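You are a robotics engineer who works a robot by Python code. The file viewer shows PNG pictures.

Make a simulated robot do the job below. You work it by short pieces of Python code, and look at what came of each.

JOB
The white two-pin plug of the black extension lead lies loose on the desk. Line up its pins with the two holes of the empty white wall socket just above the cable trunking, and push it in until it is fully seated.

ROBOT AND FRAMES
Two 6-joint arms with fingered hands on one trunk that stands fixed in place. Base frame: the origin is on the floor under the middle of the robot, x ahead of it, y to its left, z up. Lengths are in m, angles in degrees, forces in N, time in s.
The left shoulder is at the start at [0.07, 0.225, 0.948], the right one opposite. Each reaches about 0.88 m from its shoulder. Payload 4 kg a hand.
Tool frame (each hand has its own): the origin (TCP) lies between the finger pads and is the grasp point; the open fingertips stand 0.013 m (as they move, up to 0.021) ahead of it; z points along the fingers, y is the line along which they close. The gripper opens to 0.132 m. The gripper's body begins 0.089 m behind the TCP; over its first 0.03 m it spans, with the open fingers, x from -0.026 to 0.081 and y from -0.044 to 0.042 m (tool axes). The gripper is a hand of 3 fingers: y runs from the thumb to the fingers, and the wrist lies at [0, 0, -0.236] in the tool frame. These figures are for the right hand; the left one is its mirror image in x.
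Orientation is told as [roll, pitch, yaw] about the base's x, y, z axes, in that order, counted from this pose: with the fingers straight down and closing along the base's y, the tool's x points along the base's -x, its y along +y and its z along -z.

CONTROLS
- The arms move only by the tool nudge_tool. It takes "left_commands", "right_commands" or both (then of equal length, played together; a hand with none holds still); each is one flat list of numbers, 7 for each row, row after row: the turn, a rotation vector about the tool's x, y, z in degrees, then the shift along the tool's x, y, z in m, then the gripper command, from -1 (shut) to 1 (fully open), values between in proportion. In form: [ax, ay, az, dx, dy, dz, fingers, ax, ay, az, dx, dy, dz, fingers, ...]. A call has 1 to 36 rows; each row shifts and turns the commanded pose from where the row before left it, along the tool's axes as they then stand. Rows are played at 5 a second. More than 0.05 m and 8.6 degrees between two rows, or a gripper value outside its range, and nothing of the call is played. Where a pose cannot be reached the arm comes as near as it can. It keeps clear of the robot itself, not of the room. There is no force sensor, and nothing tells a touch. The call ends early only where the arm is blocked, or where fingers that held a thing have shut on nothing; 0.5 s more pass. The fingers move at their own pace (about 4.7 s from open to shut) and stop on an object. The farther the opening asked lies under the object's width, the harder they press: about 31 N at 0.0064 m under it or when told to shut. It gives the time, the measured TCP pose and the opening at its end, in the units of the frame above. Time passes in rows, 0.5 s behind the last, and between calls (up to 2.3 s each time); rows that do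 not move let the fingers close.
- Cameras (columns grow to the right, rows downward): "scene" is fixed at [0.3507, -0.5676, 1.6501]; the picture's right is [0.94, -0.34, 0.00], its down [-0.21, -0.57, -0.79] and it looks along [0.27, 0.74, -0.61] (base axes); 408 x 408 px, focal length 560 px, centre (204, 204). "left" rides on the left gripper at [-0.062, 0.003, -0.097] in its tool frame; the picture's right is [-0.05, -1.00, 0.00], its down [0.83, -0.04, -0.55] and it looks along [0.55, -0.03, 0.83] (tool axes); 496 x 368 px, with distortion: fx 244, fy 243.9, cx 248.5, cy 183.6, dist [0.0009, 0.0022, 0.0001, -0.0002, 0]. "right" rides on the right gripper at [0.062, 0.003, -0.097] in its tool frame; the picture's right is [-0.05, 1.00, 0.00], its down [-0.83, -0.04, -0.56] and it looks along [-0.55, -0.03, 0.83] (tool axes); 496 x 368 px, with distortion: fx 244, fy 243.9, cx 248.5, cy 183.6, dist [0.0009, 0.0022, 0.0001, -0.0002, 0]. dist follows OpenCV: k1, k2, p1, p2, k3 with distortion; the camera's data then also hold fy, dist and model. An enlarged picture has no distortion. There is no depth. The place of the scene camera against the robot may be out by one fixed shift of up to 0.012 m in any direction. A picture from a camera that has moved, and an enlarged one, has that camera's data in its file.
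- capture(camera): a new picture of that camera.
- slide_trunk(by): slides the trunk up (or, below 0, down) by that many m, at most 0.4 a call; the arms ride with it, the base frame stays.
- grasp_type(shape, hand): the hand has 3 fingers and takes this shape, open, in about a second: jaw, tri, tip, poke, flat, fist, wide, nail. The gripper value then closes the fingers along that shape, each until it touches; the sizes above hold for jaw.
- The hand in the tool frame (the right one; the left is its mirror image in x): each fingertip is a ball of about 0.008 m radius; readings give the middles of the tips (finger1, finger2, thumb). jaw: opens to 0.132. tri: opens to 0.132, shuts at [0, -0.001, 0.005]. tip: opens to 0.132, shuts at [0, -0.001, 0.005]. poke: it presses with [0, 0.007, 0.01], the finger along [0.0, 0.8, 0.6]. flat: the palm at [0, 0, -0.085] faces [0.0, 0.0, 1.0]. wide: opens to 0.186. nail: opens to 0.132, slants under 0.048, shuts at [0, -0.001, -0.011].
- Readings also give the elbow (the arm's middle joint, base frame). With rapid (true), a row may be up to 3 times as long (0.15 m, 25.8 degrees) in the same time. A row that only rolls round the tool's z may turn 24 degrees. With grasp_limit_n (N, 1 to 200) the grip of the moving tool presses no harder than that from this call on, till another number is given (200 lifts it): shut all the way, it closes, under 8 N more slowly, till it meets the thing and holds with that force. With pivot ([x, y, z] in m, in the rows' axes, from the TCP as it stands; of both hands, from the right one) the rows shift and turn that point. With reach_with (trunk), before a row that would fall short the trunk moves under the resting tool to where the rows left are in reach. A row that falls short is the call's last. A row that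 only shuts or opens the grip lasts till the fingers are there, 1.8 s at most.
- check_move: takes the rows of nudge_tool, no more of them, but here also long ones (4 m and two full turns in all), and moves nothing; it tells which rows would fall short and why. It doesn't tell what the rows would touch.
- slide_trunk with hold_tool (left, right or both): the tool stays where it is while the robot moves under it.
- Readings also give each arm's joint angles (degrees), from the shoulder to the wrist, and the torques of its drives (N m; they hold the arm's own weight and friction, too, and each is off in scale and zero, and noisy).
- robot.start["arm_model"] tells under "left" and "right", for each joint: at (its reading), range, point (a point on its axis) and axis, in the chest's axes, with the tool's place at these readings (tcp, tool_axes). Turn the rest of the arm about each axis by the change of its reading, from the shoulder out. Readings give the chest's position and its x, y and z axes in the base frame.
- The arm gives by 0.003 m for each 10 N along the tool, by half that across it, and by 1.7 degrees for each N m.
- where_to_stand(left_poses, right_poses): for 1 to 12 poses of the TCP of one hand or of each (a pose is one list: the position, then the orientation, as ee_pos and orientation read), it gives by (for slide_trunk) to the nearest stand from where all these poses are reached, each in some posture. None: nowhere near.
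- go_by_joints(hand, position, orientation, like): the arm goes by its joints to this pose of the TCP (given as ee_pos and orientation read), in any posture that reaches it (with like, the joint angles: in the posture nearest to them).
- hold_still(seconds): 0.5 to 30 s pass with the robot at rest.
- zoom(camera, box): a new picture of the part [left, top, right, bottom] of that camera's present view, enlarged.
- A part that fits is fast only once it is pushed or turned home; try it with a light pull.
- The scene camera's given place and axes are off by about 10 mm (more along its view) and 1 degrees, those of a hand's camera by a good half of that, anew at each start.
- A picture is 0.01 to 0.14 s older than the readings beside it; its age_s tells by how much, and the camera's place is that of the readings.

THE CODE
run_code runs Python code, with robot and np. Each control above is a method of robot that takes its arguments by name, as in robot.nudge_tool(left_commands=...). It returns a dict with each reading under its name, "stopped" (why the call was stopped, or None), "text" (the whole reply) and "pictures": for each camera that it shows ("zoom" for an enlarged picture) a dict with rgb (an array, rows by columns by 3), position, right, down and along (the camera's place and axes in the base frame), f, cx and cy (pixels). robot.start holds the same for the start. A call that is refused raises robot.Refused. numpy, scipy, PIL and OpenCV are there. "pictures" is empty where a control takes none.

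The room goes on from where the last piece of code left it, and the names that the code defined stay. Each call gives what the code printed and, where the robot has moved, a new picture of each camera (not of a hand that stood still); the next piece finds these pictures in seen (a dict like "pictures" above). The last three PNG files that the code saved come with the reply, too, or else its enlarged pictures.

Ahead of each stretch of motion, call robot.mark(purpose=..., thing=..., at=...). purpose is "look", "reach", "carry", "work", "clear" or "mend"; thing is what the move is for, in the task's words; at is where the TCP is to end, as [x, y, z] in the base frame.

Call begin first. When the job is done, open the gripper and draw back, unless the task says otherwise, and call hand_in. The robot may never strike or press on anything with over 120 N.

Request:
begin()

```text
The code runs in /workdir/runs/start0.
clock: 0.0
left_ee_pos: [0.4723, 0.4434, 0.9962]
left_orientation: [0.1, 0.9, -0.3]
left_gripper_width: 0.1319
left_shape: jaw
left_fingertips: [[-0.0119, 0.0742, 0.0048], [0.0126, 0.0733, 0.0049], [0.0002, -0.0745, 0.0034]]
left_joint angles: [171.9, 32.4, 0.0, 80.0, -32.2, -90.2, 84.4]
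left_joint torques: [29.44, -8.04, 2.9, -5.09, -0.17, 0.34, -0.02]
left_elbow: [0.1395, 0.3971, 1.2138]
right_ee_pos: [0.6483, -0.0217, 0.9376]
right_orientation: [-0.1, 0.2, -0.3]
right_gripper_width: 0.1317
right_shape: jaw
right_fingertips: [[0.0118, 0.0731, 0.0051], [-0.0118, 0.0746, 0.0049], [-0.0005, -0.0749, 0.0046]]
right_joint angles: [125.4, -19.0, 0.0, 23.0, 10.7, -99.8, -72.0]
right_joint torques: [13.73, 2.47, -0.17, -3.75, -0.08, -0.38, 0.03]
right_elbow: [0.336, -0.1197, 1.1014]
trunk travel left (down, up): [-0.481, 0.359]
chest position: [0.0187, 0.0001, 0.9479]
chest axes: [[0.9998, -0.0001, -0.0192], [0.0001, 1.0, 0.0], [0.0192, 0.0, 0.9998]]
at 0 s; pictures: scene, right, left
```

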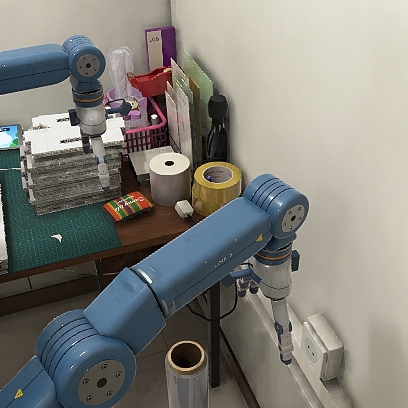

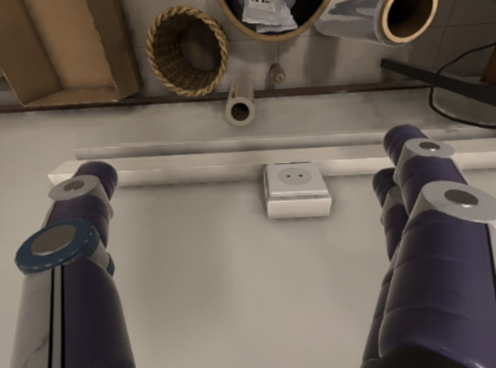

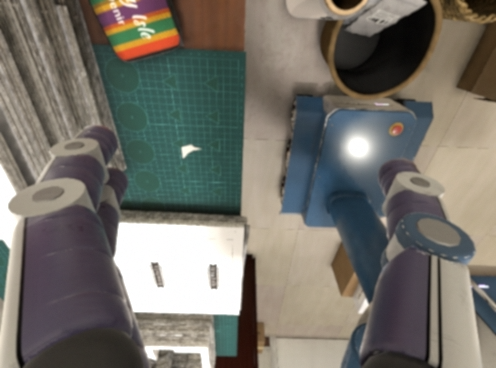

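```python
from PIL import Image
S=robot.start
print(S.keys())
for k,p in S['pictures'].items():
    print(k,{a:(np.round(b,4).tolist() if a!='rgb' and not isinstance(b,str) else (b if isinstance(b,str) else b.shape)) for a,b in p.items()})
print(S['arm_model'])
def zz(cam,box,name):
    r=robot.zoom(camera=cam,box=box)
    p=r['pictures']['zoom']
    Image.fromarray(p['rgb']).save(name+'.png')
    print(name,{a:(np.round(b,4).tolist() if a!='rgb' and not isinstance(b,str) else (b if isinstance(b,str) else b.shape)) for a,b in p.items()})
    return p
z1=zz('scene',[150,175,218,243],'z1')
z2=zz('scene',[280,300,364,384],'z2')
z3=zz('scene',[130,150,330,350],'z3')
```

```text
dict_keys(['stopped', 'text', 'clock', 'left_ee_pos', 'left_orientation', 'left_gripper_width', 'left_shape', 'left_fingertips', 'left_joint angles', 'left_joint torques', 'left_elbow', 'right_ee_pos', 'right_orientation', 'right_gripper_width', 'right_shape', 'right_fingertips', 'right_joint angles', 'right_joint torques', 'right_elbow', 'trunk travel left (down, up)', 'chest position', 'chest axes', 'pictures', 'arm_model'])
scene {'position': [0.3507, -0.5676, 1.6501], 'right': [0.9394, -0.3428, 0.0], 'down': [-0.2094, -0.5739, -0.7917], 'along': [0.2714, 0.7437, -0.6109], 'f': 560.5, 'cx': 204.0, 'cy': 204.0, 'age_s': 0.091, 'rgb': (408, 408, 3)}
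right {'position': [0.5871, -0.0161, 1.038], 'right': [0.057, 0.9984, -0.0021], 'down': [0.8331, -0.0464, 0.5512], 'along': [0.5502, -0.0332, -0.8344], 'f': 244.0, 'cx': 248.5, 'cy': 183.6, 'fy': 243.9, 'dist': [0.0009, 0.0022, 0.0001, -0.0002, 0.0], 'model': 'radial', 'age_s': 0.035, 'rgb': (368, 496, 3)}
left {'position': [0.5346, 0.4484, 1.0921], 'right': [0.0465, -0.9989, -0.0026], 'down': [-0.8223, -0.0398, 0.5676], 'along': [-0.5671, -0.0242, -0.8233], 'f': 244.0, 'cx': 248.5, 'cy': 183.6, 'fy': 243.9, 'dist': [0.0009, 0.0022, 0.0001, -0.0002, 0.0], 'model': 'radial', 'age_s': 0.016, 'rgb': (368, 496, 3)}
{'left': {'at': [171.92, 32.43, 0.0, 79.95, -32.18, -90.19, 84.36], 'range': [[-66.0, 170.0], [-23.0, 147.0], [0.0, 0.0], [2.0, 144.0], [-164.0, 164.0], [-115.0, 115.0], [-172.0, 172.0]], 'point': [[0.0518, 0.155, 0.0014], [0.0518, 0.225, 0.0014], [0.0617, 0.2769, 0.0825], [0.1147, 0.3979, 0.268], [0.2136, 0.4233, 0.2961], [0.4285, 0.4435, 0.3018], [0.4297, 0.4436, 0.2468]], 'axis': [[0.0, -1.0, 0.0], [-0.9926, 0.0, 0.1216], [0.0, 0.0, 0.0], [-0.0652, 0.8441, -0.5323], [-0.9953, -0.0935, -0.0265], [0.0936, -0.9956, -0.0001], [-0.0231, -0.0023, 0.9997]], 'slides': [False, False, False, False, False, False, False], 'tcp': [0.4339, 0.444, 0.0655], 'tool_axes': [[-0.9997, 0.0048, -0.0231], [0.0047, 1.0, 0.0024], [0.0231, 0.0023, -0.9997]]}, 'right': {'at': [125.38, -18.97, 0.0, 23.04, 10.69, -99.8, -72.05], 'range': [[-66.0, 170.0], [-23.0, 147.0], [0.0, 0.0], [2.0, 144.0], [-164.0, 164.0], [-115.0, 115.0], [-172.0, 172.0]], 'point': [[0.0518, -0.155, 0.0014], [0.0518, -0.225, 0.0014], [0.1254, -0.1936, 0.0558], [0.3149, -0.1202, 0.1586], [0.4022, -0.086, 0.208], [0.6034, -0.0214, 0.2517], [0.6054, -0.0214, 0.1968]], 'axis': [[0.0, -1.0, 0.0], [0.5945, 0.0, -0.8041],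 [0.0, 0.0, 0.0], [-0.2615, 0.9457, -0.1933], [0.9324, 0.2992, 0.2027], [0.3032, -0.9529, 0.0118], [0.035, -0.0013, -0.9994]], 'slides': [False, False, False, False, False, False, False], 'tcp': [0.6117, -0.0217, 0.0155], 'tool_axes': [[-0.9994, 0.005, -0.035], [0.0051, 1.0, -0.0011], [0.035, -0.0013, -0.9994]]}}
z1 {'position': [0.3507, -0.5676, 1.6501], 'right': [0.9394, -0.3428, 0.0], 'down': [-0.2094, -0.5739, -0.7917], 'along': [0.2714, 0.7437, -0.6109], 'f': 3362.9, 'cx': 324.0, 'cy': 174.0, 'age_s': 0.091, 'rgb': (408, 408, 3)}
z2 {'position': [0.3507, -0.5676, 1.6501], 'right': [0.9394, -0.3428, 0.0], 'down': [-0.2094, -0.5739, -0.7917], 'along': [0.2714, 0.7437, -0.6109], 'f': 2722.4, 'cx': -369.1, 'cy': -466.3, 'age_s': 0.091, 'rgb': (408, 408, 3)}
z3 {'position': [0.3507, -0.5676, 1.6501], 'right': [0.9394, -0.3428, 0.0], 'down': [-0.2094, -0.5739, -0.7917], 'along': [0.2714, 0.7437, -0.6109], 'f': 1143.4, 'cx': 151.0, 'cy': 110.2, 'age_s': 0.091, 'rgb': (408, 408, 3)}
at 0 s; pictures: z1.png, z2.png, z3.png
```

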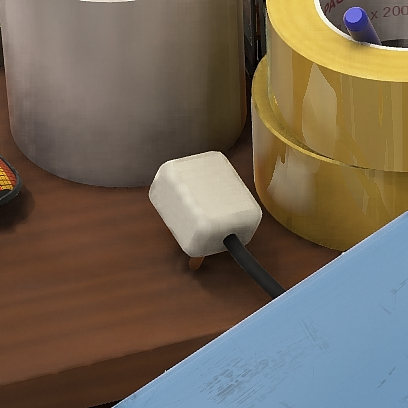

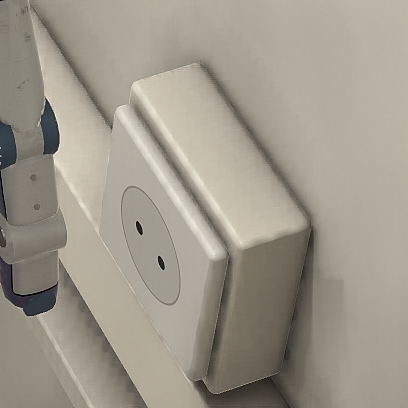

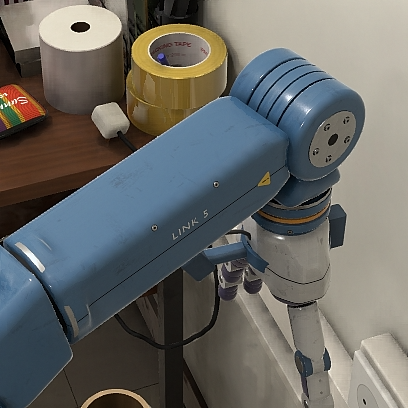

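```python
z4=zz('right',[255,150,339,226],'z4')
z5=zz('scene',[167,192,201,226],'z5')
Image.fromarray(z5['rgb']).resize((816,816),Image.LANCZOS).save('z5.png')
z6=zz('right',[330,0,496,160],'z6')
```

```text
z4 {'position': [0.5871, -0.0161, 1.038], 'right': [0.057, 0.9984, -0.0021], 'down': [0.8331, -0.0464, 0.5512], 'along': [0.5502, -0.0332, -0.8344], 'f': 1183.6, 'cx': 12.5, 'cy': 162.8, 'age_s': 0.035, 'rgb': (369, 496, 3)}
z5 {'position': [0.3507, -0.5676, 1.6501], 'right': [0.9394, -0.3428, 0.0], 'down': [-0.2094, -0.5739, -0.7917], 'along': [0.2714, 0.7437, -0.6109], 'f': 6725.8, 'cx': 444.0, 'cy': 144.0, 'age_s': 0.091, 'rgb': (408, 408, 3)}
z6 {'position': [0.5871, -0.0161, 1.038], 'right': [0.057, 0.9984, -0.0021], 'down': [0.8331, -0.0464, 0.5512], 'along': [0.5502, -0.0332, -0.8344], 'f': 562.9, 'cx': -77.2, 'cy': 423.1, 'age_s': 0.035, 'rgb': (369, 496, 3)}
at 0 s; pictures: z4.png, z5.png, z6.png
```

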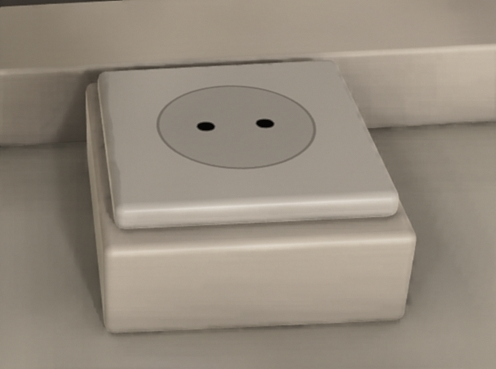

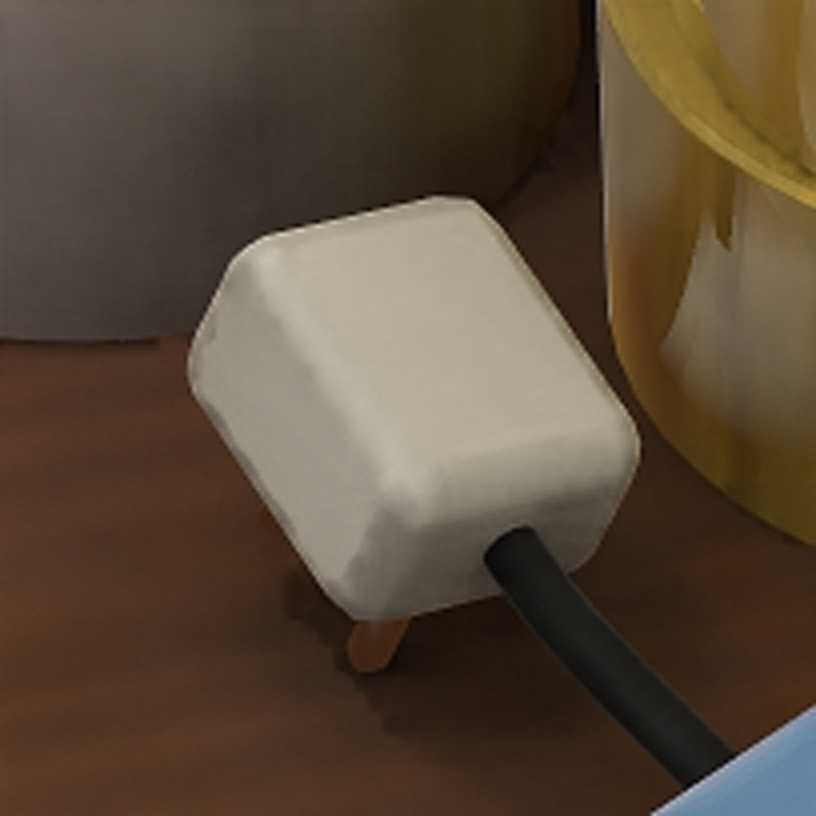

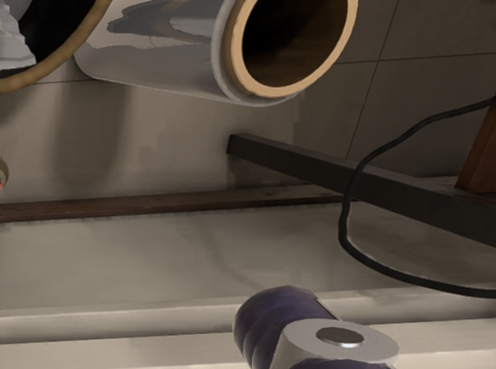

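```python
import cv2
from scipy.spatial.transform import Rotation as Rot
np.set_printoptions(precision=4,suppress=True,linewidth=160)
def ray(p,u,v):
    d=np.array(p['right'])*(u-p['cx'])/p['f']+np.array(p['down'])*(v-p['cy'])/p.get('fy',p['f'])+np.array(p['along'])
    return np.array(p['position']),d/np.linalg.norm(d)
def proj(p,X):
    X=np.atleast_2d(X)-np.array(p['position'])
    z=X@np.array(p['along'])
    return np.stack([p['cx']+p['f']*(X@np.array(p['right']))/z,p['cy']+p.get('fy',p['f'])*(X@np.array(p['down']))/z],1)
def tri(*rs):
    A=np.zeros((3,3));b=np.zeros(3)
    for o,d in rs:
        M=np.eye(3)-np.outer(d,d);A+=M;b+=M@o
    X=np.linalg.solve(A,b)
    return X,[round(float(np.linalg.norm(np.cross(X-o,d))),4) for o,d in rs]
def onpl(p,u,v,ax,val):
    o,d=ray(p,u,v);return o+d*(val-o[ax])/d[ax]
hA=tri(ray(z2,138.5,228),ray(z4,265,123));hB=tri(ray(z2,161.5,263),ray(z4,205.5,126))
print(hA,hB,np.linalg.norm(hA[0]-hB[0]))
print('box top corners', tri(ray(z2,197,63),ray(z4,405,318)),tri(ray(z2,312,228),ray(z4,108,333)))
print('plate', tri(ray(z2,117,108),ray(z4,395,195)),tri(ray(z2,214,258),ray(z4,118,211)),tri(ray(z2,191,378),ray(z4,101,73)))
z7=zz('left',[80,0,260,170],'z7')
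z8=zz('scene',[40,180,160,270],'z8')
```

```text
(array([0.8101, 0.0595, 0.6902]), [0.0046, 0.0046]) (array([0.8094, 0.0387, 0.6919]), [0.0048, 0.0048]) 0.02092216797049334
box top corners (array([0.8584, 0.1012, 0.7354]), [0.002, 0.002]) (array([0.8533, 0.0009, 0.7436]), [0.0026, 0.0026])
plate (array([0.8157, 0.0955, 0.7268]), [0.0038, 0.0038]) (array([0.81  , 0.0052, 0.737 ]), [0.0038, 0.0038]) (array([0.8081, 0.0046, 0.6559]), [0.0061, 0.0061])
z7 {'position': [0.5346, 0.4484, 1.0921], 'right': [0.0465, -0.9989, -0.0026], 'down': [-0.8223, -0.0398, 0.5676], 'along': [-0.5671, -0.0242, -0.8233], 'f': 529.7, 'cx': 418.1, 'cy': 398.3, 'age_s': 0.016, 'rgb': (369, 496, 3)}
z8 {'position': [0.3507, -0.5676, 1.6501], 'right': [0.9394, -0.3428, 0.0], 'down': [-0.2094, -0.5739, -0.7917], 'along': [0.2714, 0.7437, -0.6109], 'f': 1905.7, 'cx': 557.6, 'cy': 132.6, 'age_s': 0.091, 'rgb': (408, 408, 3)}
at 0 s; pictures: z7.png, z8.png
```

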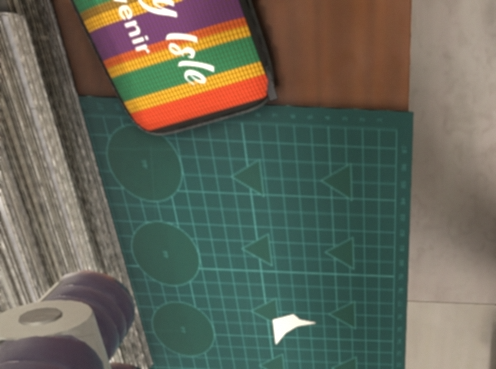

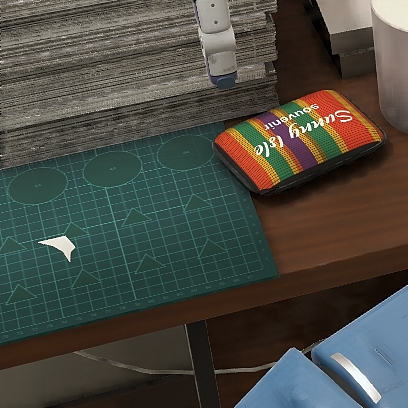

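```python
print(tri(ray(z7,412,113),ray(z8,278,274)))
print(tri(ray(z7,316,322),ray(z8,70,262)))
print(tri(ray(z7,276,343),ray(z8,38,241)))
for zd in (0.74,0.75,0.76):
    print(zd,'pin',onpl(z5,370/2,668/2,2,zd),'edge',onpl(z1,0,385,2,zd),onpl(z1,228,330,2,zd))
```

```text
(array([0.5033, 0.4493, 0.7462]), [0.0071, 0.0071])
(array([0.3685, 0.5108, 0.7509]), [0.0064, 0.0064])
(array([0.3508, 0.5403, 0.7524]), [0.0062, 0.0062])
0.74 pin [0.6803 0.4969 0.74  ] edge [0.5818 0.4529 0.74  ] [0.6808 0.4539 0.74  ]
0.75 pin [0.6766 0.4852 0.75  ] edge [0.5793 0.4417 0.75  ] [0.6771 0.4426 0.75  ]
0.76 pin [0.673  0.4735 0.76  ] edge [0.5767 0.4305 0.76  ] [0.6735 0.4314 0.76  ]
at 0 s; pictures: none, as the robot has not moved
```

```python
def zs(cam,box,name,scale=2):
    p=robot.zoom(camera=cam,box=box)['pictures']['zoom']
    im=Image.fromarray(p['rgb']);im=im.resize((im.width*scale,im.height*scale),Image.LANCZOS);im.save(name+'.png')
    q=dict(p);q['rgb']=np.array(im);q['f']=p['f']*scale;q['cx']=p['cx']*scale;q['cy']=p['cy']*scale
    return q
a1=zs('scene',[130,70,290,230],'a1')
a2=zs('scene',[150,250,308,408],'a2')
a3=zs('scene',[0,0,408,408],'a3')
```

```text
at 0 s; pictures: a1.png, a2.png, a3.png
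```

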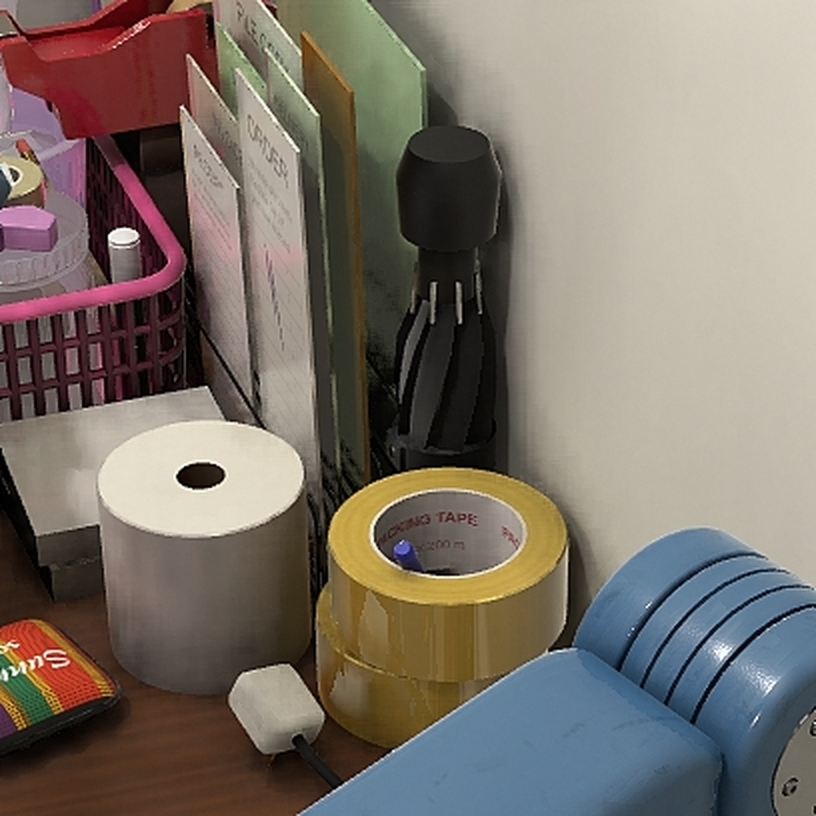

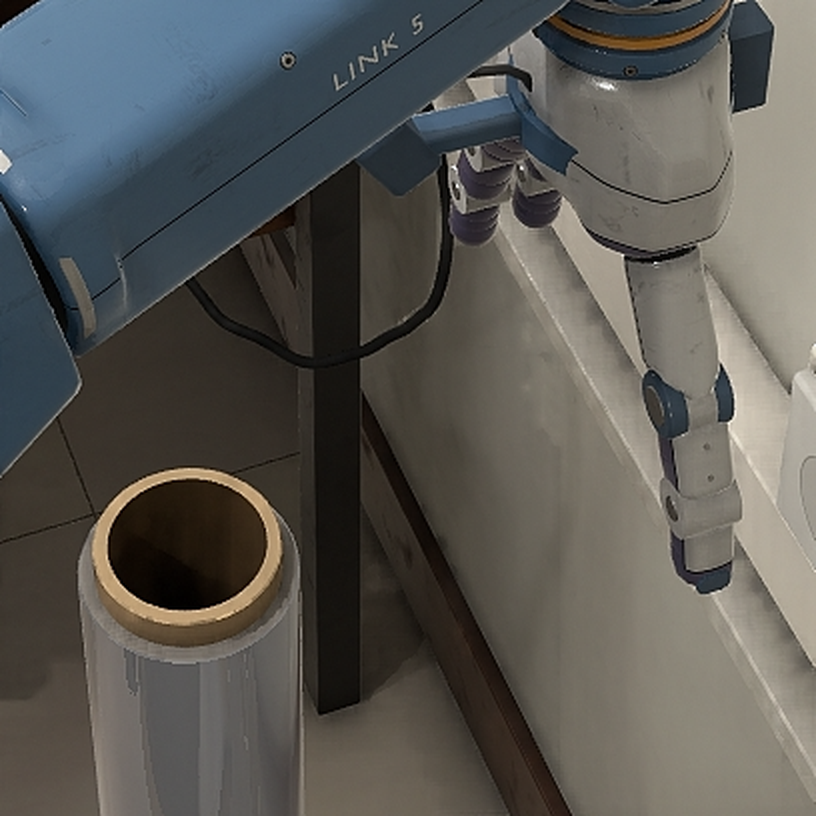

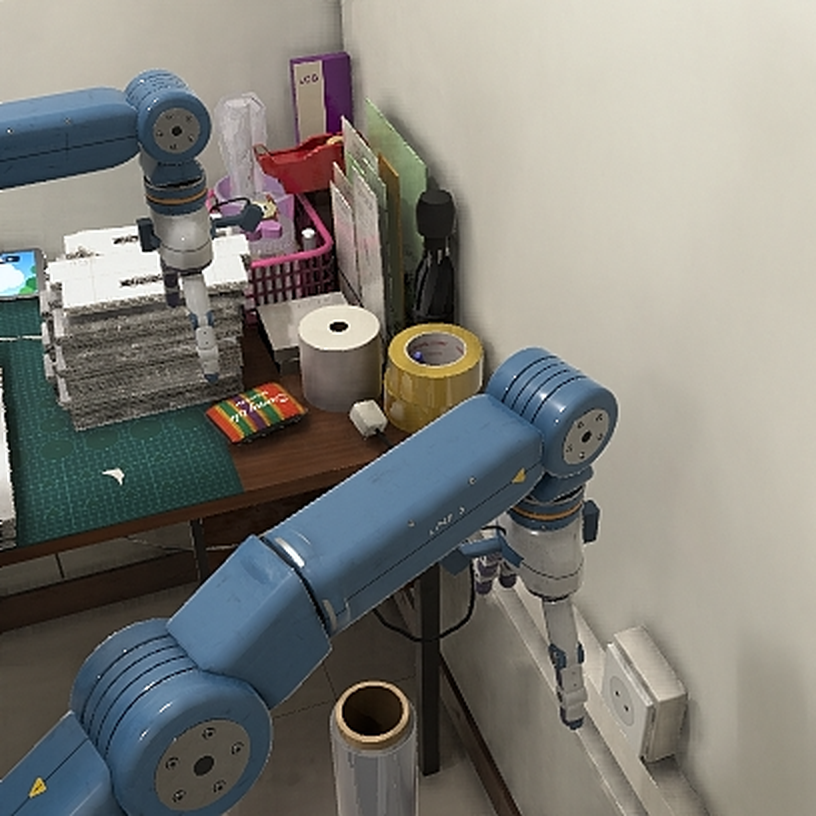

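```python
from scipy.optimize import least_squares
def circ(p,pts,z):
    P=np.array([onpl(p,u,v,2,z) for u,v in pts])[:,:2]
    r=least_squares(lambda c:np.linalg.norm(P-c[:2],axis=1)-c[2],[*P.mean(0),0.05]);return r.x
print('paper bottom',circ(z1,[(8,140),(25,165),(70,182),(125,187),(225,155),(243,130)],0.75))
for z in (0.83,0.84,0.85,0.86): print('paper top',z,circ(a1,[(98,480),(200,421),(305,474),(200,536),(130,520),(275,436)],z))
print('tape bottom',circ(z1,[(254,185),(265,212),(295,236),(335,250)],0.75))
for z in (0.83,0.84,0.85,0.86): print('tape top',z,circ(a1,[(328,540),(450,467),(568,535),(450,605)],z))
print('film',tri(ray(a2,187,545),ray(z6,292,25)))
print('cable low',tri(ray(a2,432,310),ray(z6,342,240)))
# plug silhouette in z5 (816 px)
z5b=dict(z5);z5b['f']=z5['f']*2;z5b['cx']=z5['cx']*2;z5b['cy']=z5['cy']*2;z5b['rgb']=np.array(Image.open('z5.png'))
im=z5b['rgb']
mask=np.zeros(im.shape[:2],np.uint8)
poly=np.array([(188,365),(195,330),(232,258),(262,236),(430,196),(470,198),(490,215),(630,410),(641,450),(635,475),(590,560),(565,578),(500,596),(385,621),(355,618),(330,597),(193,395)])
sil=poly.astype(float)
def rbox_support(p,c,R,h,r,dirs):
    cs=np.array([[a,b,d] for a in(-1,1) for b in(-1,1) for d in(-1,1)])*(h-r)
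    X=c+cs@R.T;uv=proj(p,X);rr=r*p['f']/((X-np.array(p['position']))@np.array(p['along']))
    return (uv@dirs.T+rr[:,None]).max(0)
ang=np.linspace(0,2*np.pi,90,endpoint=False);dirs=np.stack([np.cos(ang),np.sin(ang)],1)
obs=(sil@dirs.T).max(0)
R0=np.array([[0.2,-0.94,-0.1],[0.92,0.2,-0.3],[-0.31,0.1,-0.925]]).T
R0[:,1]=np.cross(R0[:,2],R0[:,0]);u,_,vt=np.linalg.svd(R0);R0=u@vt
def res(x):
    c=x[:3];R=Rot.from_rotvec(x[3:6]).as_matrix()@R0;h=x[6:9];r=x[9]
    out=list(rbox_support(z5b,c,R,h,r,dirs)-obs)
    t1=c+R@np.array([0.0095,0,h[2]+x[10]]);t2=c+R@np.array([-0.0095,0,h[2]+x[10]])
    out+=list(2*(proj(z5b,t1)[0]-[369,650]));out+=list(0.5*(proj(z5b,t2)[0]-[282,517]))
    out+=list(2*(proj(z5b,c+R@np.array([h[0],0,x[11]]))[0]-[510,550]))
    out.append((min(t1[2],t2[2])-0.7525)*1e4)
    return np.array(out)
r=least_squares(res,[0.69,0.5,0.78,0,0,0,0.02,0.015,0.012,0.004,0.016,0.0],x_scale=[.01]*3+[1]*3+[.01]*6)
print(r.x,np.sqrt(np.mean(r.fun**2)),r.fun[-7:]);Rp=Rot.from_rotvec(r.x[3:6]).as_matrix()@R0;print(Rp.T)
c=r.x[:3];h=r.x[6:9]
print('corner z',[(a,b,round((c+Rp@(np.array([a,b,1])*(h-r.x[9])))[2]-r.x[9],4)) for a in(-1,1) for b in(-1,1)])
print([c+Rp@np.array([s*0.0095,0,h[2]+r.x[10]]) for s in (1,-1)])
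```

```text
paper bottom [0.6818 0.6015 0.0554]
paper top 0.83 [0.6898 0.6268 0.0535]
paper top 0.84 [0.6857 0.6122 0.0528]
paper top 0.85 [0.6816 0.5976 0.0522]
paper top 0.86 [0.6774 0.5831 0.0515]
tape bottom [0.7683 0.5171 0.0511]
tape top 0.83 [0.7907 0.5346 0.0608]
tape top 0.84 [0.7853 0.5212 0.06  ]
tape top 0.85 [0.78   0.5078 0.0593]
tape top 0.86 [0.7746 0.4943 0.0585]
film (array([0.5912, 0.2322, 0.5599]), [0.0078, 0.0078])
cable low (array([0.7439, 0.3157, 0.567 ]), [0.0089, 0.0089])
[ 0.6828  0.4873  0.7819  0.1783 -0.0238  0.0083  0.0202  0.017   0.0122  0.0065  0.0163  0.0001] 0.9810082558481371 [ 0.9815  0.2925 -0.8655  0.3442  0.7512  0.3864 -0.0151]
[[ 0.2098 -0.9304 -0.3007]
 [-0.9342 -0.2815  0.2193]
 [-0.2886  0.2349 -0.9282]]
corner z [(-1, -1, np.float64(0.7719)), (-1, 1, np.float64(0.7765)), (1, -1, np.float64(0.7636)), (1, 1, np.float64(0.7682))]
[array([0.6766, 0.4851, 0.7525]), array([0.6726, 0.5028, 0.7582])]
at 0 s; pictures: none, as the robot has not moved
```

```python
def zavg(cam,box,name,n=4,scale=2,gamma=1.0):
    ims=[]
    for i in range(n):
        p=robot.zoom(camera=cam,box=box)['pictures']['zoom'];ims.append(p['rgb'].astype(float))
    m=np.mean(ims,0);m=255*(m/255)**gamma
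    im=Image.fromarray(m.clip(0,255).astype(np.uint8));im=im.resize((im.width*scale,im.height*scale),Image.LANCZOS);im.save(name+'.png')
    q=dict(p);q['rgb']=np.array(im);q['f']=p['f']*scale;q['cx']=p['cx']*scale;q['cy']=p['cy']*scale
    return q
a4=zavg('scene',[167,194,201,228],'a4',gamma=0.6)
g=a4['rgb'].astype(float);g=((g-120)*3).clip(0,255);Image.fromarray(g.astype(np.uint8)).save('a5.png')
```

```text
at 0 s; pictures: a4.png, a5.png
```

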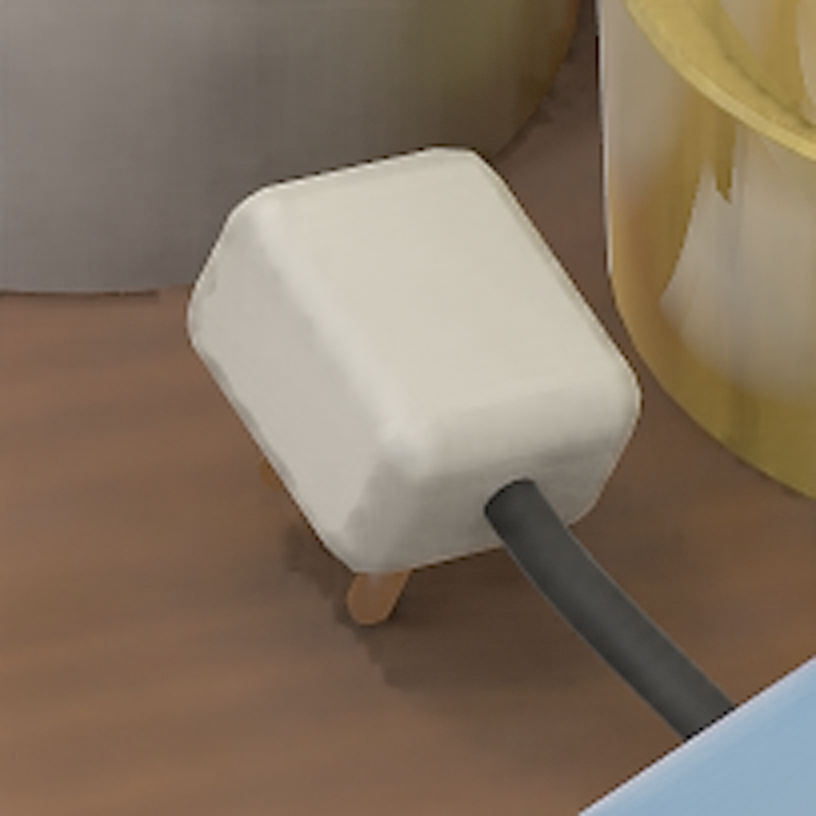

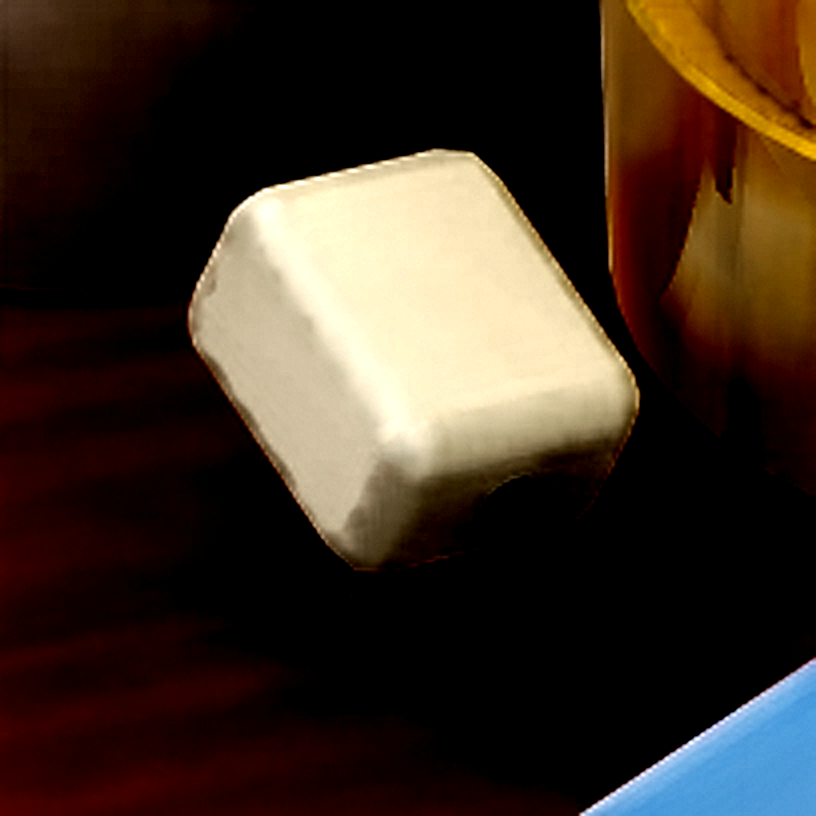

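```python
from scipy.spatial.transform import Slerp
RB=np.diag([-1.,1,-1])
def o2R(o): return Rot.from_euler('xyz',o,degrees=True).as_matrix()@RB
def R2o(R): return Rot.from_matrix(R@RB).as_euler('xyz',degrees=True)
def pose(r,h='left'): return np.array(r[h+'_ee_pos']),o2R(r[h+'_orientation'])
def unit(v): v=np.array(v,float);return v/np.linalg.norm(v)
def frame_yz(y,z):
    y=unit(y);z=unit(z-y*(z@y));return np.stack([np.cross(y,z),y,z],1)
def g_of(w): return float(np.clip(2*w/0.132-1,-1,1))
def rows_from(p0,R0,path):
    out=[];p,R=p0,R0
    for q,Q,g in path:
        out+=list(Rot.from_matrix(R.T@Q).as_rotvec(degrees=True))+list(R.T@(q-p))+[g];p,R=q,Q
    return [float(x) for x in out]
M=S['arm_model']['left']
Cp=np.array(S['chest position']);CR=np.array(S['chest axes']).T
Rl=Rot.from_rotvec([0,0.0192,0]).as_matrix()
def fk(q,dz=0,full=False):
    R=np.eye(3);t=np.zeros(3);pts=[]
    for i in range(7):
        a=np.array(M['axis'][i]);p=np.array(M['point'][i]);pts.append(R@p+t)
        if not a.any(): continue
        Ri=Rot.from_rotvec(unit(a)*np.radians(q[i]-M['at'][i])).as_matrix()
        t=R@(p-Ri@p)+t;R=R@Ri
    W=lambda x:Rl@(CR@x+Cp+[0,0,dz])
    P=W(R@np.array(M['tcp'])+t);Q=Rl@CR@R@np.array(M['tool_axes']).T
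    return (P,Q,[W(x) for x in pts]) if full else (P,Q)
def ik(p,R,q0,dz=0):
    def f(q):
        P,Q=fk(q,dz);return np.r_[(P-p)*5,Rot.from_matrix(Q.T@R).as_rotvec(),(q-q0)*1e-6]
    r=least_squares(f,np.array(q0,float));return r.x,np.linalg.norm(r.fun[:6])
print(fk(M['at']),pose(S))
pc=c.copy();e1=Rp[:,0];e3=Rp[:,2];e2=np.cross(e1,e3)
for b in (20,25,30,35):
    br=np.radians(b)
    Rg=frame_yz(e1,np.cos(br)*e3+np.sin(br)*e2);pg=pc-0.002*e3-0.0045*Rg[:,2]
    Ri=frame_yz(np.array([0,1.,0]),np.array([np.cos(br),0,-np.sin(br)]));pi_=np.array([0.795,0.049,0.691])-0.0045*Ri[:,2]
    print(b,R2o(Rg),ik(pg,Rg,[130,20,0,40,-30,-80,-80]))
    for dz in (0,-0.1):
      print('   ins',dz,ik(pi_,Ri,[90,-15,0,40,-60,-30,60],dz),ik(pi_-[0.08,0,0],Ri,[90,-15,0,40,-60,-30,60],dz))
    print(robot.where_to_stand(left_poses=[list(pg)+list(R2o(Rg)),list(pi_)+list(R2o(Ri)),list(pi_-[0.08,0,0])+list(R2o(Ri))])['text'])
```

```text
(array([0.473 , 0.4441, 0.9962]), array([[-0.9998,  0.0049, -0.0153],
       [ 0.0049,  1.    ,  0.0023],
       [ 0.0153,  0.0022, -0.9998]])) (array([0.4723, 0.4434, 0.9962]), array([[-0.9999,  0.0053, -0.0157],
       [ 0.0052,  1.    ,  0.0018],
       [ 0.0157,  0.0017, -0.9999]]))
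20 [ -17.6142    6.3973 -169.3186] (array([120.5931,  18.9665,  -0.    ,  44.3358, -28.2382, -67.6993, -86.1341]), np.float64(1.2392671026746642e-08))
   ins 0 (array([111.7859, -24.4003,  -0.    ,  76.4888,  31.1114,  37.3319,  80.8411]), np.float64(1.1560457905333966e-08)) (array([120.822 , -33.9403,  -0.    ,  96.7228,  30.1332,  45.9875,  95.2158]), np.float64(1.1024019143991774e-08))
   ins -0.1 (array([126.9681, -26.8482,  -0.    ,  83.2642,  32.3561,  28.2735,  83.5763]), np.float64(1.3266123296726212e-08)) (array([138.6396, -39.0093,   0.    , 103.1392,  25.7302,  33.6508, 104.9632]), np.float64(1.1827092687114887e-08))
by: None
25 [ -17.8495   11.1601 -170.859 ] (array([126.3642,  20.1674,   0.    ,  55.4058, -32.7543, -58.227 , -81.9779]), np.float64(3.7554182609793423e-08))
   ins 0 (array([113.8851, -24.2603,   0.    ,  76.0518,  33.575 ,  29.9587,  78.5587]), np.float64(1.3490759309729794e-08)) (array([123.5546, -33.9123,  -0.    ,  96.6814,  29.0043,  38.2571,  96.0185]), np.float64(1.1339268199241921e-08))
   ins -0.1 (array([128.4072, -26.2317,  -0.    ,  81.7033,  35.8132,  20.5617,  79.5318]), np.float64(1.8042429310452238e-08)) (array([140.6112, -38.0062,   0.    , 102.012 ,  22.0404,  26.004 , 106.992 ]), np.float64(1.1946641708908465e-08))
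by: None
30 [ -18.2224   15.9147 -172.4509] (array([130.8221,  21.5202,  -0.    ,  64.2202, -38.1967, -49.9191, -77.2967]), np.float64(3.6297315151954886e-07))
   ins 0 (array([115.4501, -23.8619,   0.    ,  74.7709,  38.0897,  22.4794,  73.8598]), np.float64(1.868737324283838e-08)) (array([125.7731, -33.4235,   0.    ,  95.9509,  27.7061,  30.4638,  96.4674]), np.float64(8.813356672155306e-08))
   ins -0.1 (array([129.2645, -25.3652,  -0.    ,  79.3585,  45.082 ,  13.0126,  69.42  ]), np.float64(3.400141775226912e-07)) (array([141.9636, -36.5349,  -0.    , 100.2395,  17.4461,  18.3969, 109.5852]), np.float64(9.568935300663456e-08))
by: None
35 [ -18.7466   20.6571 -174.12  ] (array([134.4321,  23.0564,  -0.    ,  71.695 , -45.1354, -42.4671, -71.475 ]), np.float64(7.842028537544398e-08))
   ins 0 (array([116.4326, -23.2315,   0.    ,  72.6285,  48.1819,  15.1954,  63.2914]), np.float64(4.8766477563822146e-08)) (array([127.4212, -32.5288,  -0.    ,  94.5546, 206.6029, -22.6556, -83.6641]), np.float64(7.926873595066463e-08))
   ins -0.1 (array([129.5063, -24.3033,   0.    ,  76.2139,  78.2183,   6.9047,  35.2715]), np.float64(1.4117580323153277e-07)) (array([142.6957, -34.7214,   0.    ,  97.8334,  10.4206,  10.8078, 114.4391]), np.float64(1.1923550492287906e-08))
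by: None
at 0 s; pictures: scene
```

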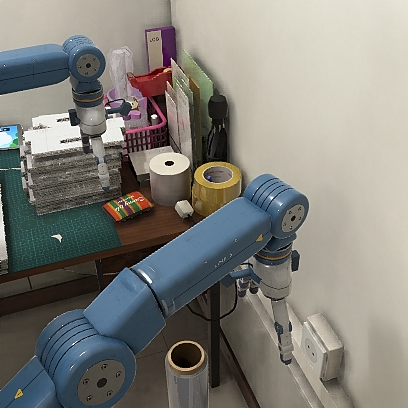

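```python
b=28;br=np.radians(b)
Rg=frame_yz(e1,np.cos(br)*e3+np.sin(br)*e2);pg=pc-0.002*e3-0.0045*Rg[:,2]
Ri=frame_yz(np.array([0,1.,0]),np.array([np.cos(br),0,-np.sin(br)]));pi_=np.array([0.795,0.049,0.691])-0.0045*Ri[:,2]
for dz in (0.08,0.12,0.16,0.2,0.24):
    print(dz,'grasp',ik(pg,Rg,[130,20,0,40,-30,-80,-80],dz)[0].round(0))
    for dx in (0.01,-0.05,-0.09):
        print('   ',dx,ik(pi_+[dx,0,0],Ri,[90,-15,0,40,-150,-40,-100],dz)[0].round(1))
for dx in (0,-0.05,-0.08):
    print(robot.where_to_stand(left_poses=[list(pg)+list(R2o(Rg)),list(pi_)+list(R2o(Ri)),list(pi_+[dx,0,0])+list(R2o(Ri))])['text'])
```

```text
0.08 grasp [122.  21.  -0.  63. -38. -45. -75.]
    0.01 [ 100.2  -20.9   -0.    63.1 -143.9  -29.  -109.5]
    -0.05 [ 107.6  -26.     0.    81.1 -149.2  -37.7  -96.4]
    -0.09 [ 111.3  -30.4    0.    90.8 -150.1  -42.5  -89.4]
0.12 grasp [117.  21.  -0.  62. -38. -41. -74.]
    0.01 [  92.8  -19.6   -0.    56.3 -144.2  -30.  -112. ]
    -0.05 [ 100.3  -24.1   -0.    75.5 -149.5  -39.9  -99.2]
    -0.09 [ 103.7  -27.8    0.    85.4 -150.2  -45.4  -93. ]
0.16 grasp [112.  21.   0.  60. -37. -38. -73.]
    0.01 [  84.3  -18.3    0.    47.  -143.8  -29.7 -115.6]
    -0.05 [  92.6  -22.2   -0.    68.5 -150.   -41.1 -102.1]
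    -0.09 [  96.   -25.3   -0.    79.  -150.8  -47.3  -96.4]
0.2 grasp [106.  20.  -0.  56. -36. -36. -72.]
    0.01 [  73.6  -16.9    0.    32.7 -141.2  -27.1 -122.4]
    -0.05 [  84.4  -20.3   -0.    59.8 -150.6  -41.1 -105.4]
    -0.09 [  88.1  -22.9    0.    71.3 -151.7  -48.1  -99.7]
0.24 grasp [100.  19.   0.  51. -33. -34. -73.]
    0.01 [  59.3  -15.4   -0.    10.7 -133.1  -20.3 -135.9]
    -0.05 [  75.2  -18.5    0.    48.4 -150.8  -39.5 -109.3]
    -0.09 [  79.6  -20.6   -0.    61.7 -152.7  -47.5 -103.1]
by: 0.1
by: None
by: None
at 0 s; pictures: scene
```

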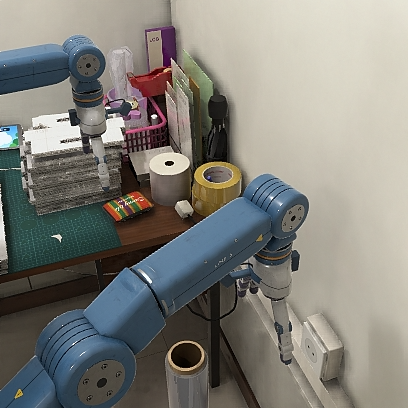

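```python
P=lambda p,R:[float(x) for x in list(p)+list(R2o(R))]
for dx in (0.02,0.01,0,-0.02,-0.03,-0.04,-0.05,-0.08):
    print(dx,robot.where_to_stand(left_poses=[P(pi_+[dx,0,0],Ri)])['text'],robot.where_to_stand(left_poses=[P(pi_+[dx,0,0],Ri),P(pi_+[0.01,0,0],Ri)])['text'],robot.where_to_stand(left_poses=[P(pi_+[dx,0,0],Ri),P(pg,Rg)])['text'])
def ipath(p0,R0,p1,R1,n,g0,g1,rv=None):
    if rv is None: rv=Rot.from_matrix(R1@R0.T).as_rotvec()
    return [(p0+(p1-p0)*s,Rot.from_rotvec(rv*s).as_matrix()@R0,g0+(g1-g0)*s) for s in np.linspace(0,1,n+1)[1:]]
p0,R0=pose(S)
rv=Rot.from_matrix(Ri@Rg.T).as_rotvec();print(np.degrees(rv),np.degrees(np.linalg.norm(rv)))
if rv[2]>0: rv=rv-2*np.pi*unit(rv)
path=ipath(p0,R0,pg-0.1*Rg[:,2],Rg,4,1,0)+[(pg,Rg,0),(pg+[0,-0.05,0.08],Rg,0)]+ipath(pg+[0,-0.05,0.08],Rg,pi_+[-0.04,0,0],Ri,8,0,0,rv)
print(robot.check_move(left_commands=rows_from(p0,R0,path))['text'])
```

```text
0.02 by: 0.0 by: None by: 0.0
0.01 by: 0.1 by: 0.1 by: 0.1
0 by: 0.1 by: 0.1 by: 0.1
-0.02 by: 0.1 by: 0.1 by: 0.1
-0.03 by: 0.1 by: 0.1 by: 0.1
-0.04 by: 0.1 by: 0.1 by: 0.1
-0.05 by: 0.2 by: None by: None
-0.08 by: 0.2 by: None by: None
[ 106.7936   33.388  -139.8183] 179.07762236355504
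left hand would fall short: row 10, 11, 12, 13, 14 (row 10: the arm would meet the robot's body; short by 0.01 m and 4.0 degrees; the last pose is in reach with the trunk moved by 0.1 m; with reach_with the robot looks for a place from which the rows are in reach)
left fingertips at the last pose, as now bent (base frame): [[0.76, 0.124, 0.701], [0.749, 0.124, 0.68], [0.753, -0.025, 0.69]]
at 0 s; pictures: scene
```

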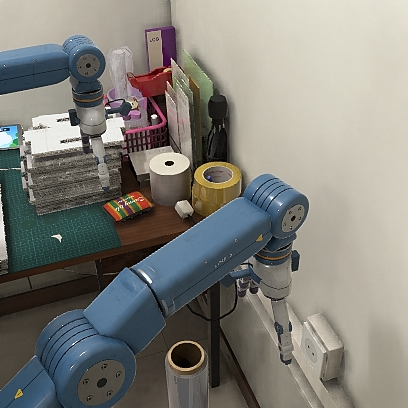

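```python
def swing(z0,z1):
    a=np.cross(z0,z1);n=np.linalg.norm(a)
    return np.zeros(3) if n<1e-9 else a/n*np.arctan2(n,z0@z1)
def st_interp(R0,R1,sgn):
    sw=swing(R0[:,2],R1[:,2]);Rm=Rot.from_rotvec(sw).as_matrix()@R0
    tw=Rot.from_matrix(Rm.T@R1).as_rotvec()[2]
    if sgn and np.sign(tw)!=sgn: tw+=sgn*2*np.pi
    return (lambda s,t=None: Rot.from_rotvec(sw*s).as_matrix()@R0@Rot.from_rotvec([0,0,tw*(s if t is None else t)]).as_matrix()),np.degrees(tw)
def bez(Ps,s):
    Ps=[np.array(p,float) for p in Ps]
    while len(Ps)>1: Ps=[a*(1-s)+b*s for a,b in zip(Ps,Ps[1:])]
    return Ps[0]
def sim(path,q,dz,every=3):
    for i,(p,R,g) in enumerate(path):
        q,e=ik(p,R,q,dz)
        if i%every==0 or i==len(path)-1:
            pts=fk(q,dz,True)[2];print(i,p.round(3),q.round(0),'wrist',pts[5].round(2),'elb',pts[3].round(2),'cam',(p+R@[-0.062,0,-0.097]).round(2),round(e,3))
    return q
f,tw=st_interp(R0,Rg,1);print(tw)
ppre=pg-0.10*Rg[:,2]
path=[(p0+(ppre-p0)*s,f(s),0) for s in np.linspace(0,1,25)[1:]]
q=sim(path,np.array(M['at']),0)
pl=pg+[0,0,0.14];q,_=ik(pl,Rg,q,0.14)
f,tw=st_interp(Rg,Ri,1);print(tw)
pe=pi_+[-0.045,0,0]
path=[(bez([pl,[0.66,0.33,0.9],[0.70,0.14,0.72],pe],s),f(s),0) for s in np.linspace(0,1,34)[1:]]
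q=sim(path,q,0.14)
```

```text
169.09909874378857
0 [0.48  0.444 0.991] [171.  32.   0.  80. -32. -89.  77.] wrist [0.48 0.44 1.23] elb [0.17 0.4  1.21] cam [0.54 0.43 1.09] 0.0
3 [0.504 0.445 0.977] [167.  30.   0.  79. -32. -84.  56.] wrist [0.5  0.43 1.21] elb [0.18 0.39 1.21] cam [0.56 0.41 1.07] 0.0
6 [0.528 0.446 0.962] [164.  28.   0.  78. -33. -80.  36.] wrist [0.52 0.42 1.2 ] elb [0.2  0.38 1.21] cam [0.56 0.39 1.06] 0.0
9 [0.552 0.447 0.948] [160.  26.   0.  77. -33. -76.  15.] wrist [0.54 0.41 1.18] elb [0.22 0.37 1.21] cam [0.57 0.37 1.04] 0.0
12 [0.576 0.448 0.933] [156.  24.   0.  75. -33. -72.  -5.] wrist [0.55 0.4  1.16] elb [0.24 0.36 1.2 ] cam [0.57 0.37 1.02] 0.0
15 [0.6   0.449 0.919] [152.  22.   0.  73. -33. -69. -26.] wrist [0.57 0.39 1.15] elb [0.26 0.35 1.19] cam [0.57 0.37 1.  ] 0.0
18 [0.624 0.45  0.904] [148.  21.   0.  70. -34. -66. -46.] wrist [0.59 0.39 1.13] elb [0.28 0.34 1.18] cam [0.57 0.38 0.98] 0.0
21 [0.648 0.451 0.89 ] [143.  19.   0.  67. -34. -63. -66.] wrist [0.61 0.38 1.11] elb [0.3  0.33 1.17] cam [0.58 0.4  0.96] 0.0
23 [0.664 0.451 0.88 ] [140.  18.   0.  65. -35. -61. -79.] wrist [0.62 0.37 1.1 ] elb [0.31 0.32 1.16] cam [0.59 0.41 0.95] 0.0
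178.96722140186552
0 [0.681 0.471 0.925] [132.  21.   0.  67. -38. -49. -81.] wrist [0.63 0.39 1.14] elb [0.34 0.34 1.26] cam [0.6  0.44 1.  ] 0.0
3 [0.677 0.428 0.912] [136.  18.  -0.  78. -42. -40. -89.] wrist [0.61 0.35 1.13] elb [0.33 0.33 1.28] cam [0.59 0.41 0.99] 0.0
6 [0.676 0.383 0.893] [137.  14.  -0.  87. -47. -30. -94.] wrist [0.59 0.32 1.1 ] elb [0.33 0.3  1.29] cam [0.59 0.39 0.97] 0.0
9 [0.678 0.338 0.869] [136.   9.  -0.  93. -57. -21. -95.] wrist [0.57 0.28 1.07] elb [0.34 0.28 1.29] cam [0.59 0.36 0.95] 0.0
12 [0.682 0.294 0.843] [133.   3.   0.  97. -79. -14. -82.] wrist [0.56 0.24 1.04] elb [0.35 0.24 1.28] cam [0.6  0.33 0.92] 0.0
15 [0.687 0.25  0.815] [ 129.   -4.    0.   98. -117.  -13.  -53.] wrist [0.55 0.2  1.  ] elb [0.36 0.2  1.26] cam [0.62 0.29 0.9 ] 0.0
18 [0.695 0.208 0.787] [ 124.  -10.    0.   97. -141.  -17.  -40.] wrist [0.54 0.17 0.96] elb [0.37 0.17 1.23] cam [0.64 0.25 0.87] 0.0
21 [0.704 0.168 0.76 ] [ 118.  -15.    0.   94. -148.  -23.  -45.] wrist [0.54 0.14 0.92] elb [0.38 0.14 1.2 ] cam [0.65 0.21 0.85] 0.0
24 [0.714 0.131 0.735] [ 112.  -19.    0.   89. -149.  -28.  -57.] wrist [0.53 0.11 0.89] elb [0.39 0.12 1.17] cam [0.67 0.16 0.83] 0.0
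27 [0.726 0.097 0.715] [ 106.  -21.    0.   83. -149.  -33.  -73.] wrist [0.53 0.08 0.85] elb [0.39 0.11 1.13] cam [0.68 0.12 0.82] 0.0
30 [0.738 0.067 0.7  ] [ 100.  -22.    0.   76. -149.  -38.  -90.] wrist [0.54 0.06 0.82] elb [0.39 0.1  1.1 ] cam [0.69 0.08 0.8 ] 0.0
32 [0.746 0.049 0.693] [  96.  -23.    0.   71. -150.  -40. -101.] wrist [0.54 0.05 0.8 ] elb [0.39 0.1  1.08] cam [0.69 0.05 0.79] 0.0
at 0 s; pictures: none, as the robot has not moved
```

```python
def ease(n,k=3):
    w=np.ones(n)
    for i in range(min(k,n//2)): w[i]=w[-1-i]=(i+1)/(k+1)
    return np.cumsum(w)/w.sum()
def show(r,h='left'):
    print('t',r['clock'],'stopped',r['stopped'],r[h+'_ee_pos'],r[h+'_orientation'],'w',r[h+'_gripper_width'],r[h+'_fingertips'],'q',r[h+'_joint angles'],'tau',r[h+'_joint torques'],'chest',r.get('chest position'))
def chk(rows):
    a=np.array(rows).reshape(-1,7);print('rows',len(a),'max',np.linalg.norm(a[:,:3],axis=1).max().round(2),np.linalg.norm(a[:,3:6],axis=1).max().round(4))
    t=robot.check_move(left_commands=rows)['text'];print(t);return 'fall short' not in t
f,tw=st_interp(R0,Rg,1)
path=[(p0+(ppre-p0)*s,f(s),g_of(0.132+(0.066-0.132)*min(1,s*1.3))) for s in ease(24)]
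rows=rows_from(p0,R0,path)
if chk(rows):
    robot.mark(purpose='reach',thing='white two-pin plug',at=[float(x) for x in ppre])
    r=robot.nudge_tool(left_commands=rows);show(r);print(ppre,R2o(Rg))
    cmd=(ppre,Rg)
```

```text
rows 24 max 8.13 0.0107
every row is in reach
left fingertips at the last pose, as now bent (base frame): [[0.668, 0.383, 0.85], [0.691, 0.386, 0.856], [0.648, 0.523, 0.899]]
t 5.3 stopped None [0.6646, 0.4523, 0.8795] [-18.0, 14.0, -171.7] w 0.0656 [[-0.0123, 0.041, 0.0045], [0.0121, 0.0411, 0.0049], [-0.0001, -0.0421, 0.0041]] q [140.3, 17.6, 0.0, 64.9, -34.5, -61.2, -79.1] tau [22.19, -3.87, 3.14, -5.68, -0.28, 0.42, -0.05] chest [0.0186, 0.0003, 0.9479]
[0.6642 0.4513 0.8801] [ -18.056    14.0141 -171.8064]
at 5 s; pictures: scene, right, left
```

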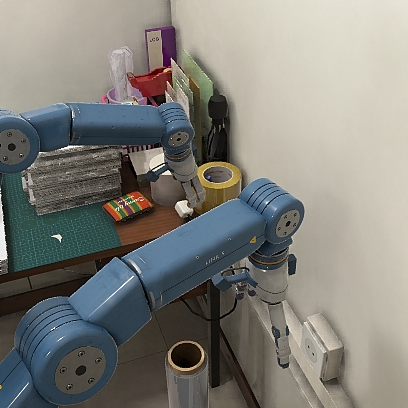

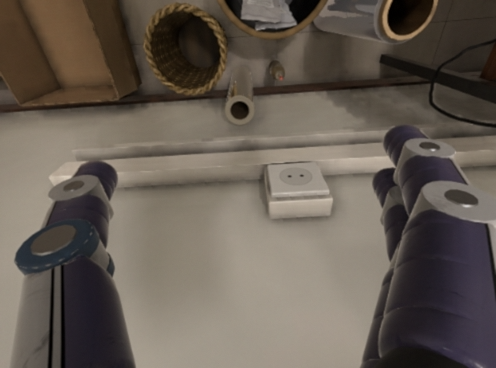

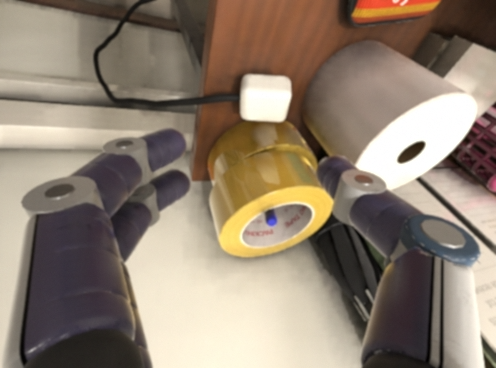

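```python
show(r,'right')
b1=zavg('left',[205,55,315,137],'b1',n=2)
b2=zavg('scene',[156,165,224,233],'b2',n=2)
b3=zavg('left',[100,50,380,258],'b3',n=1)
print({k:v for k,v in b1.items() if k!='rgb'})
print(proj(b1,pc),proj(b1,pc+0.02*e1))
pr,Rr=pose(r,'right');print(proj(seen['scene'],pr+np.array(r['right_fingertips'])@Rr.T))
pl_,Rl_=pose(r);print(proj(b2,pl_+np.array(r['left_fingertips'])@Rl_.T),proj(b3,pl_+np.array(r['left_fingertips'])@Rl_.T))
```

```text
t 5.3 stopped None [0.643, -0.0248, 0.9373] [0.4, -0.7, -0.6] w 0.1317 [[0.0118, 0.0731, 0.0051], [-0.0118, 0.0746, 0.0049], [-0.0005, -0.0749, 0.0046]] q [131.7, -19.3, 0.0, 34.8, 12.6, -93.2, -73.6] tau [12.92, 3.02, 0.83, -3.69, -0.16, -0.29, -0.07] chest [0.0186, 0.0003, 0.9479]
{'position': array([0.5866, 0.4076, 0.9518]), 'right': array([-0.2615,  0.9217,  0.2865]), 'down': array([ 0.685 , -0.0319,  0.7278]), 'along': array([ 0.6799,  0.3866, -0.6231]), 'f': 2195.0, 'cx': 392.4, 'cy': 1157.2, 'age_s': 0.015}
[[387.7359 502.4041]] [[170.2233 490.5705]]
[[234.5887 293.653 ]
 [246.8105 289.5449]
 [277.7787 358.4994]]
[[348.9797 451.9198]
 [457.9069 393.8124]
 [191.7528 118.435 ]] [[212.4652 355.8412]
 [237.7122 507.4333]
 [829.4824 465.3967]]
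at 5 s; pictures: b1.png, b2.png, b3.png
```

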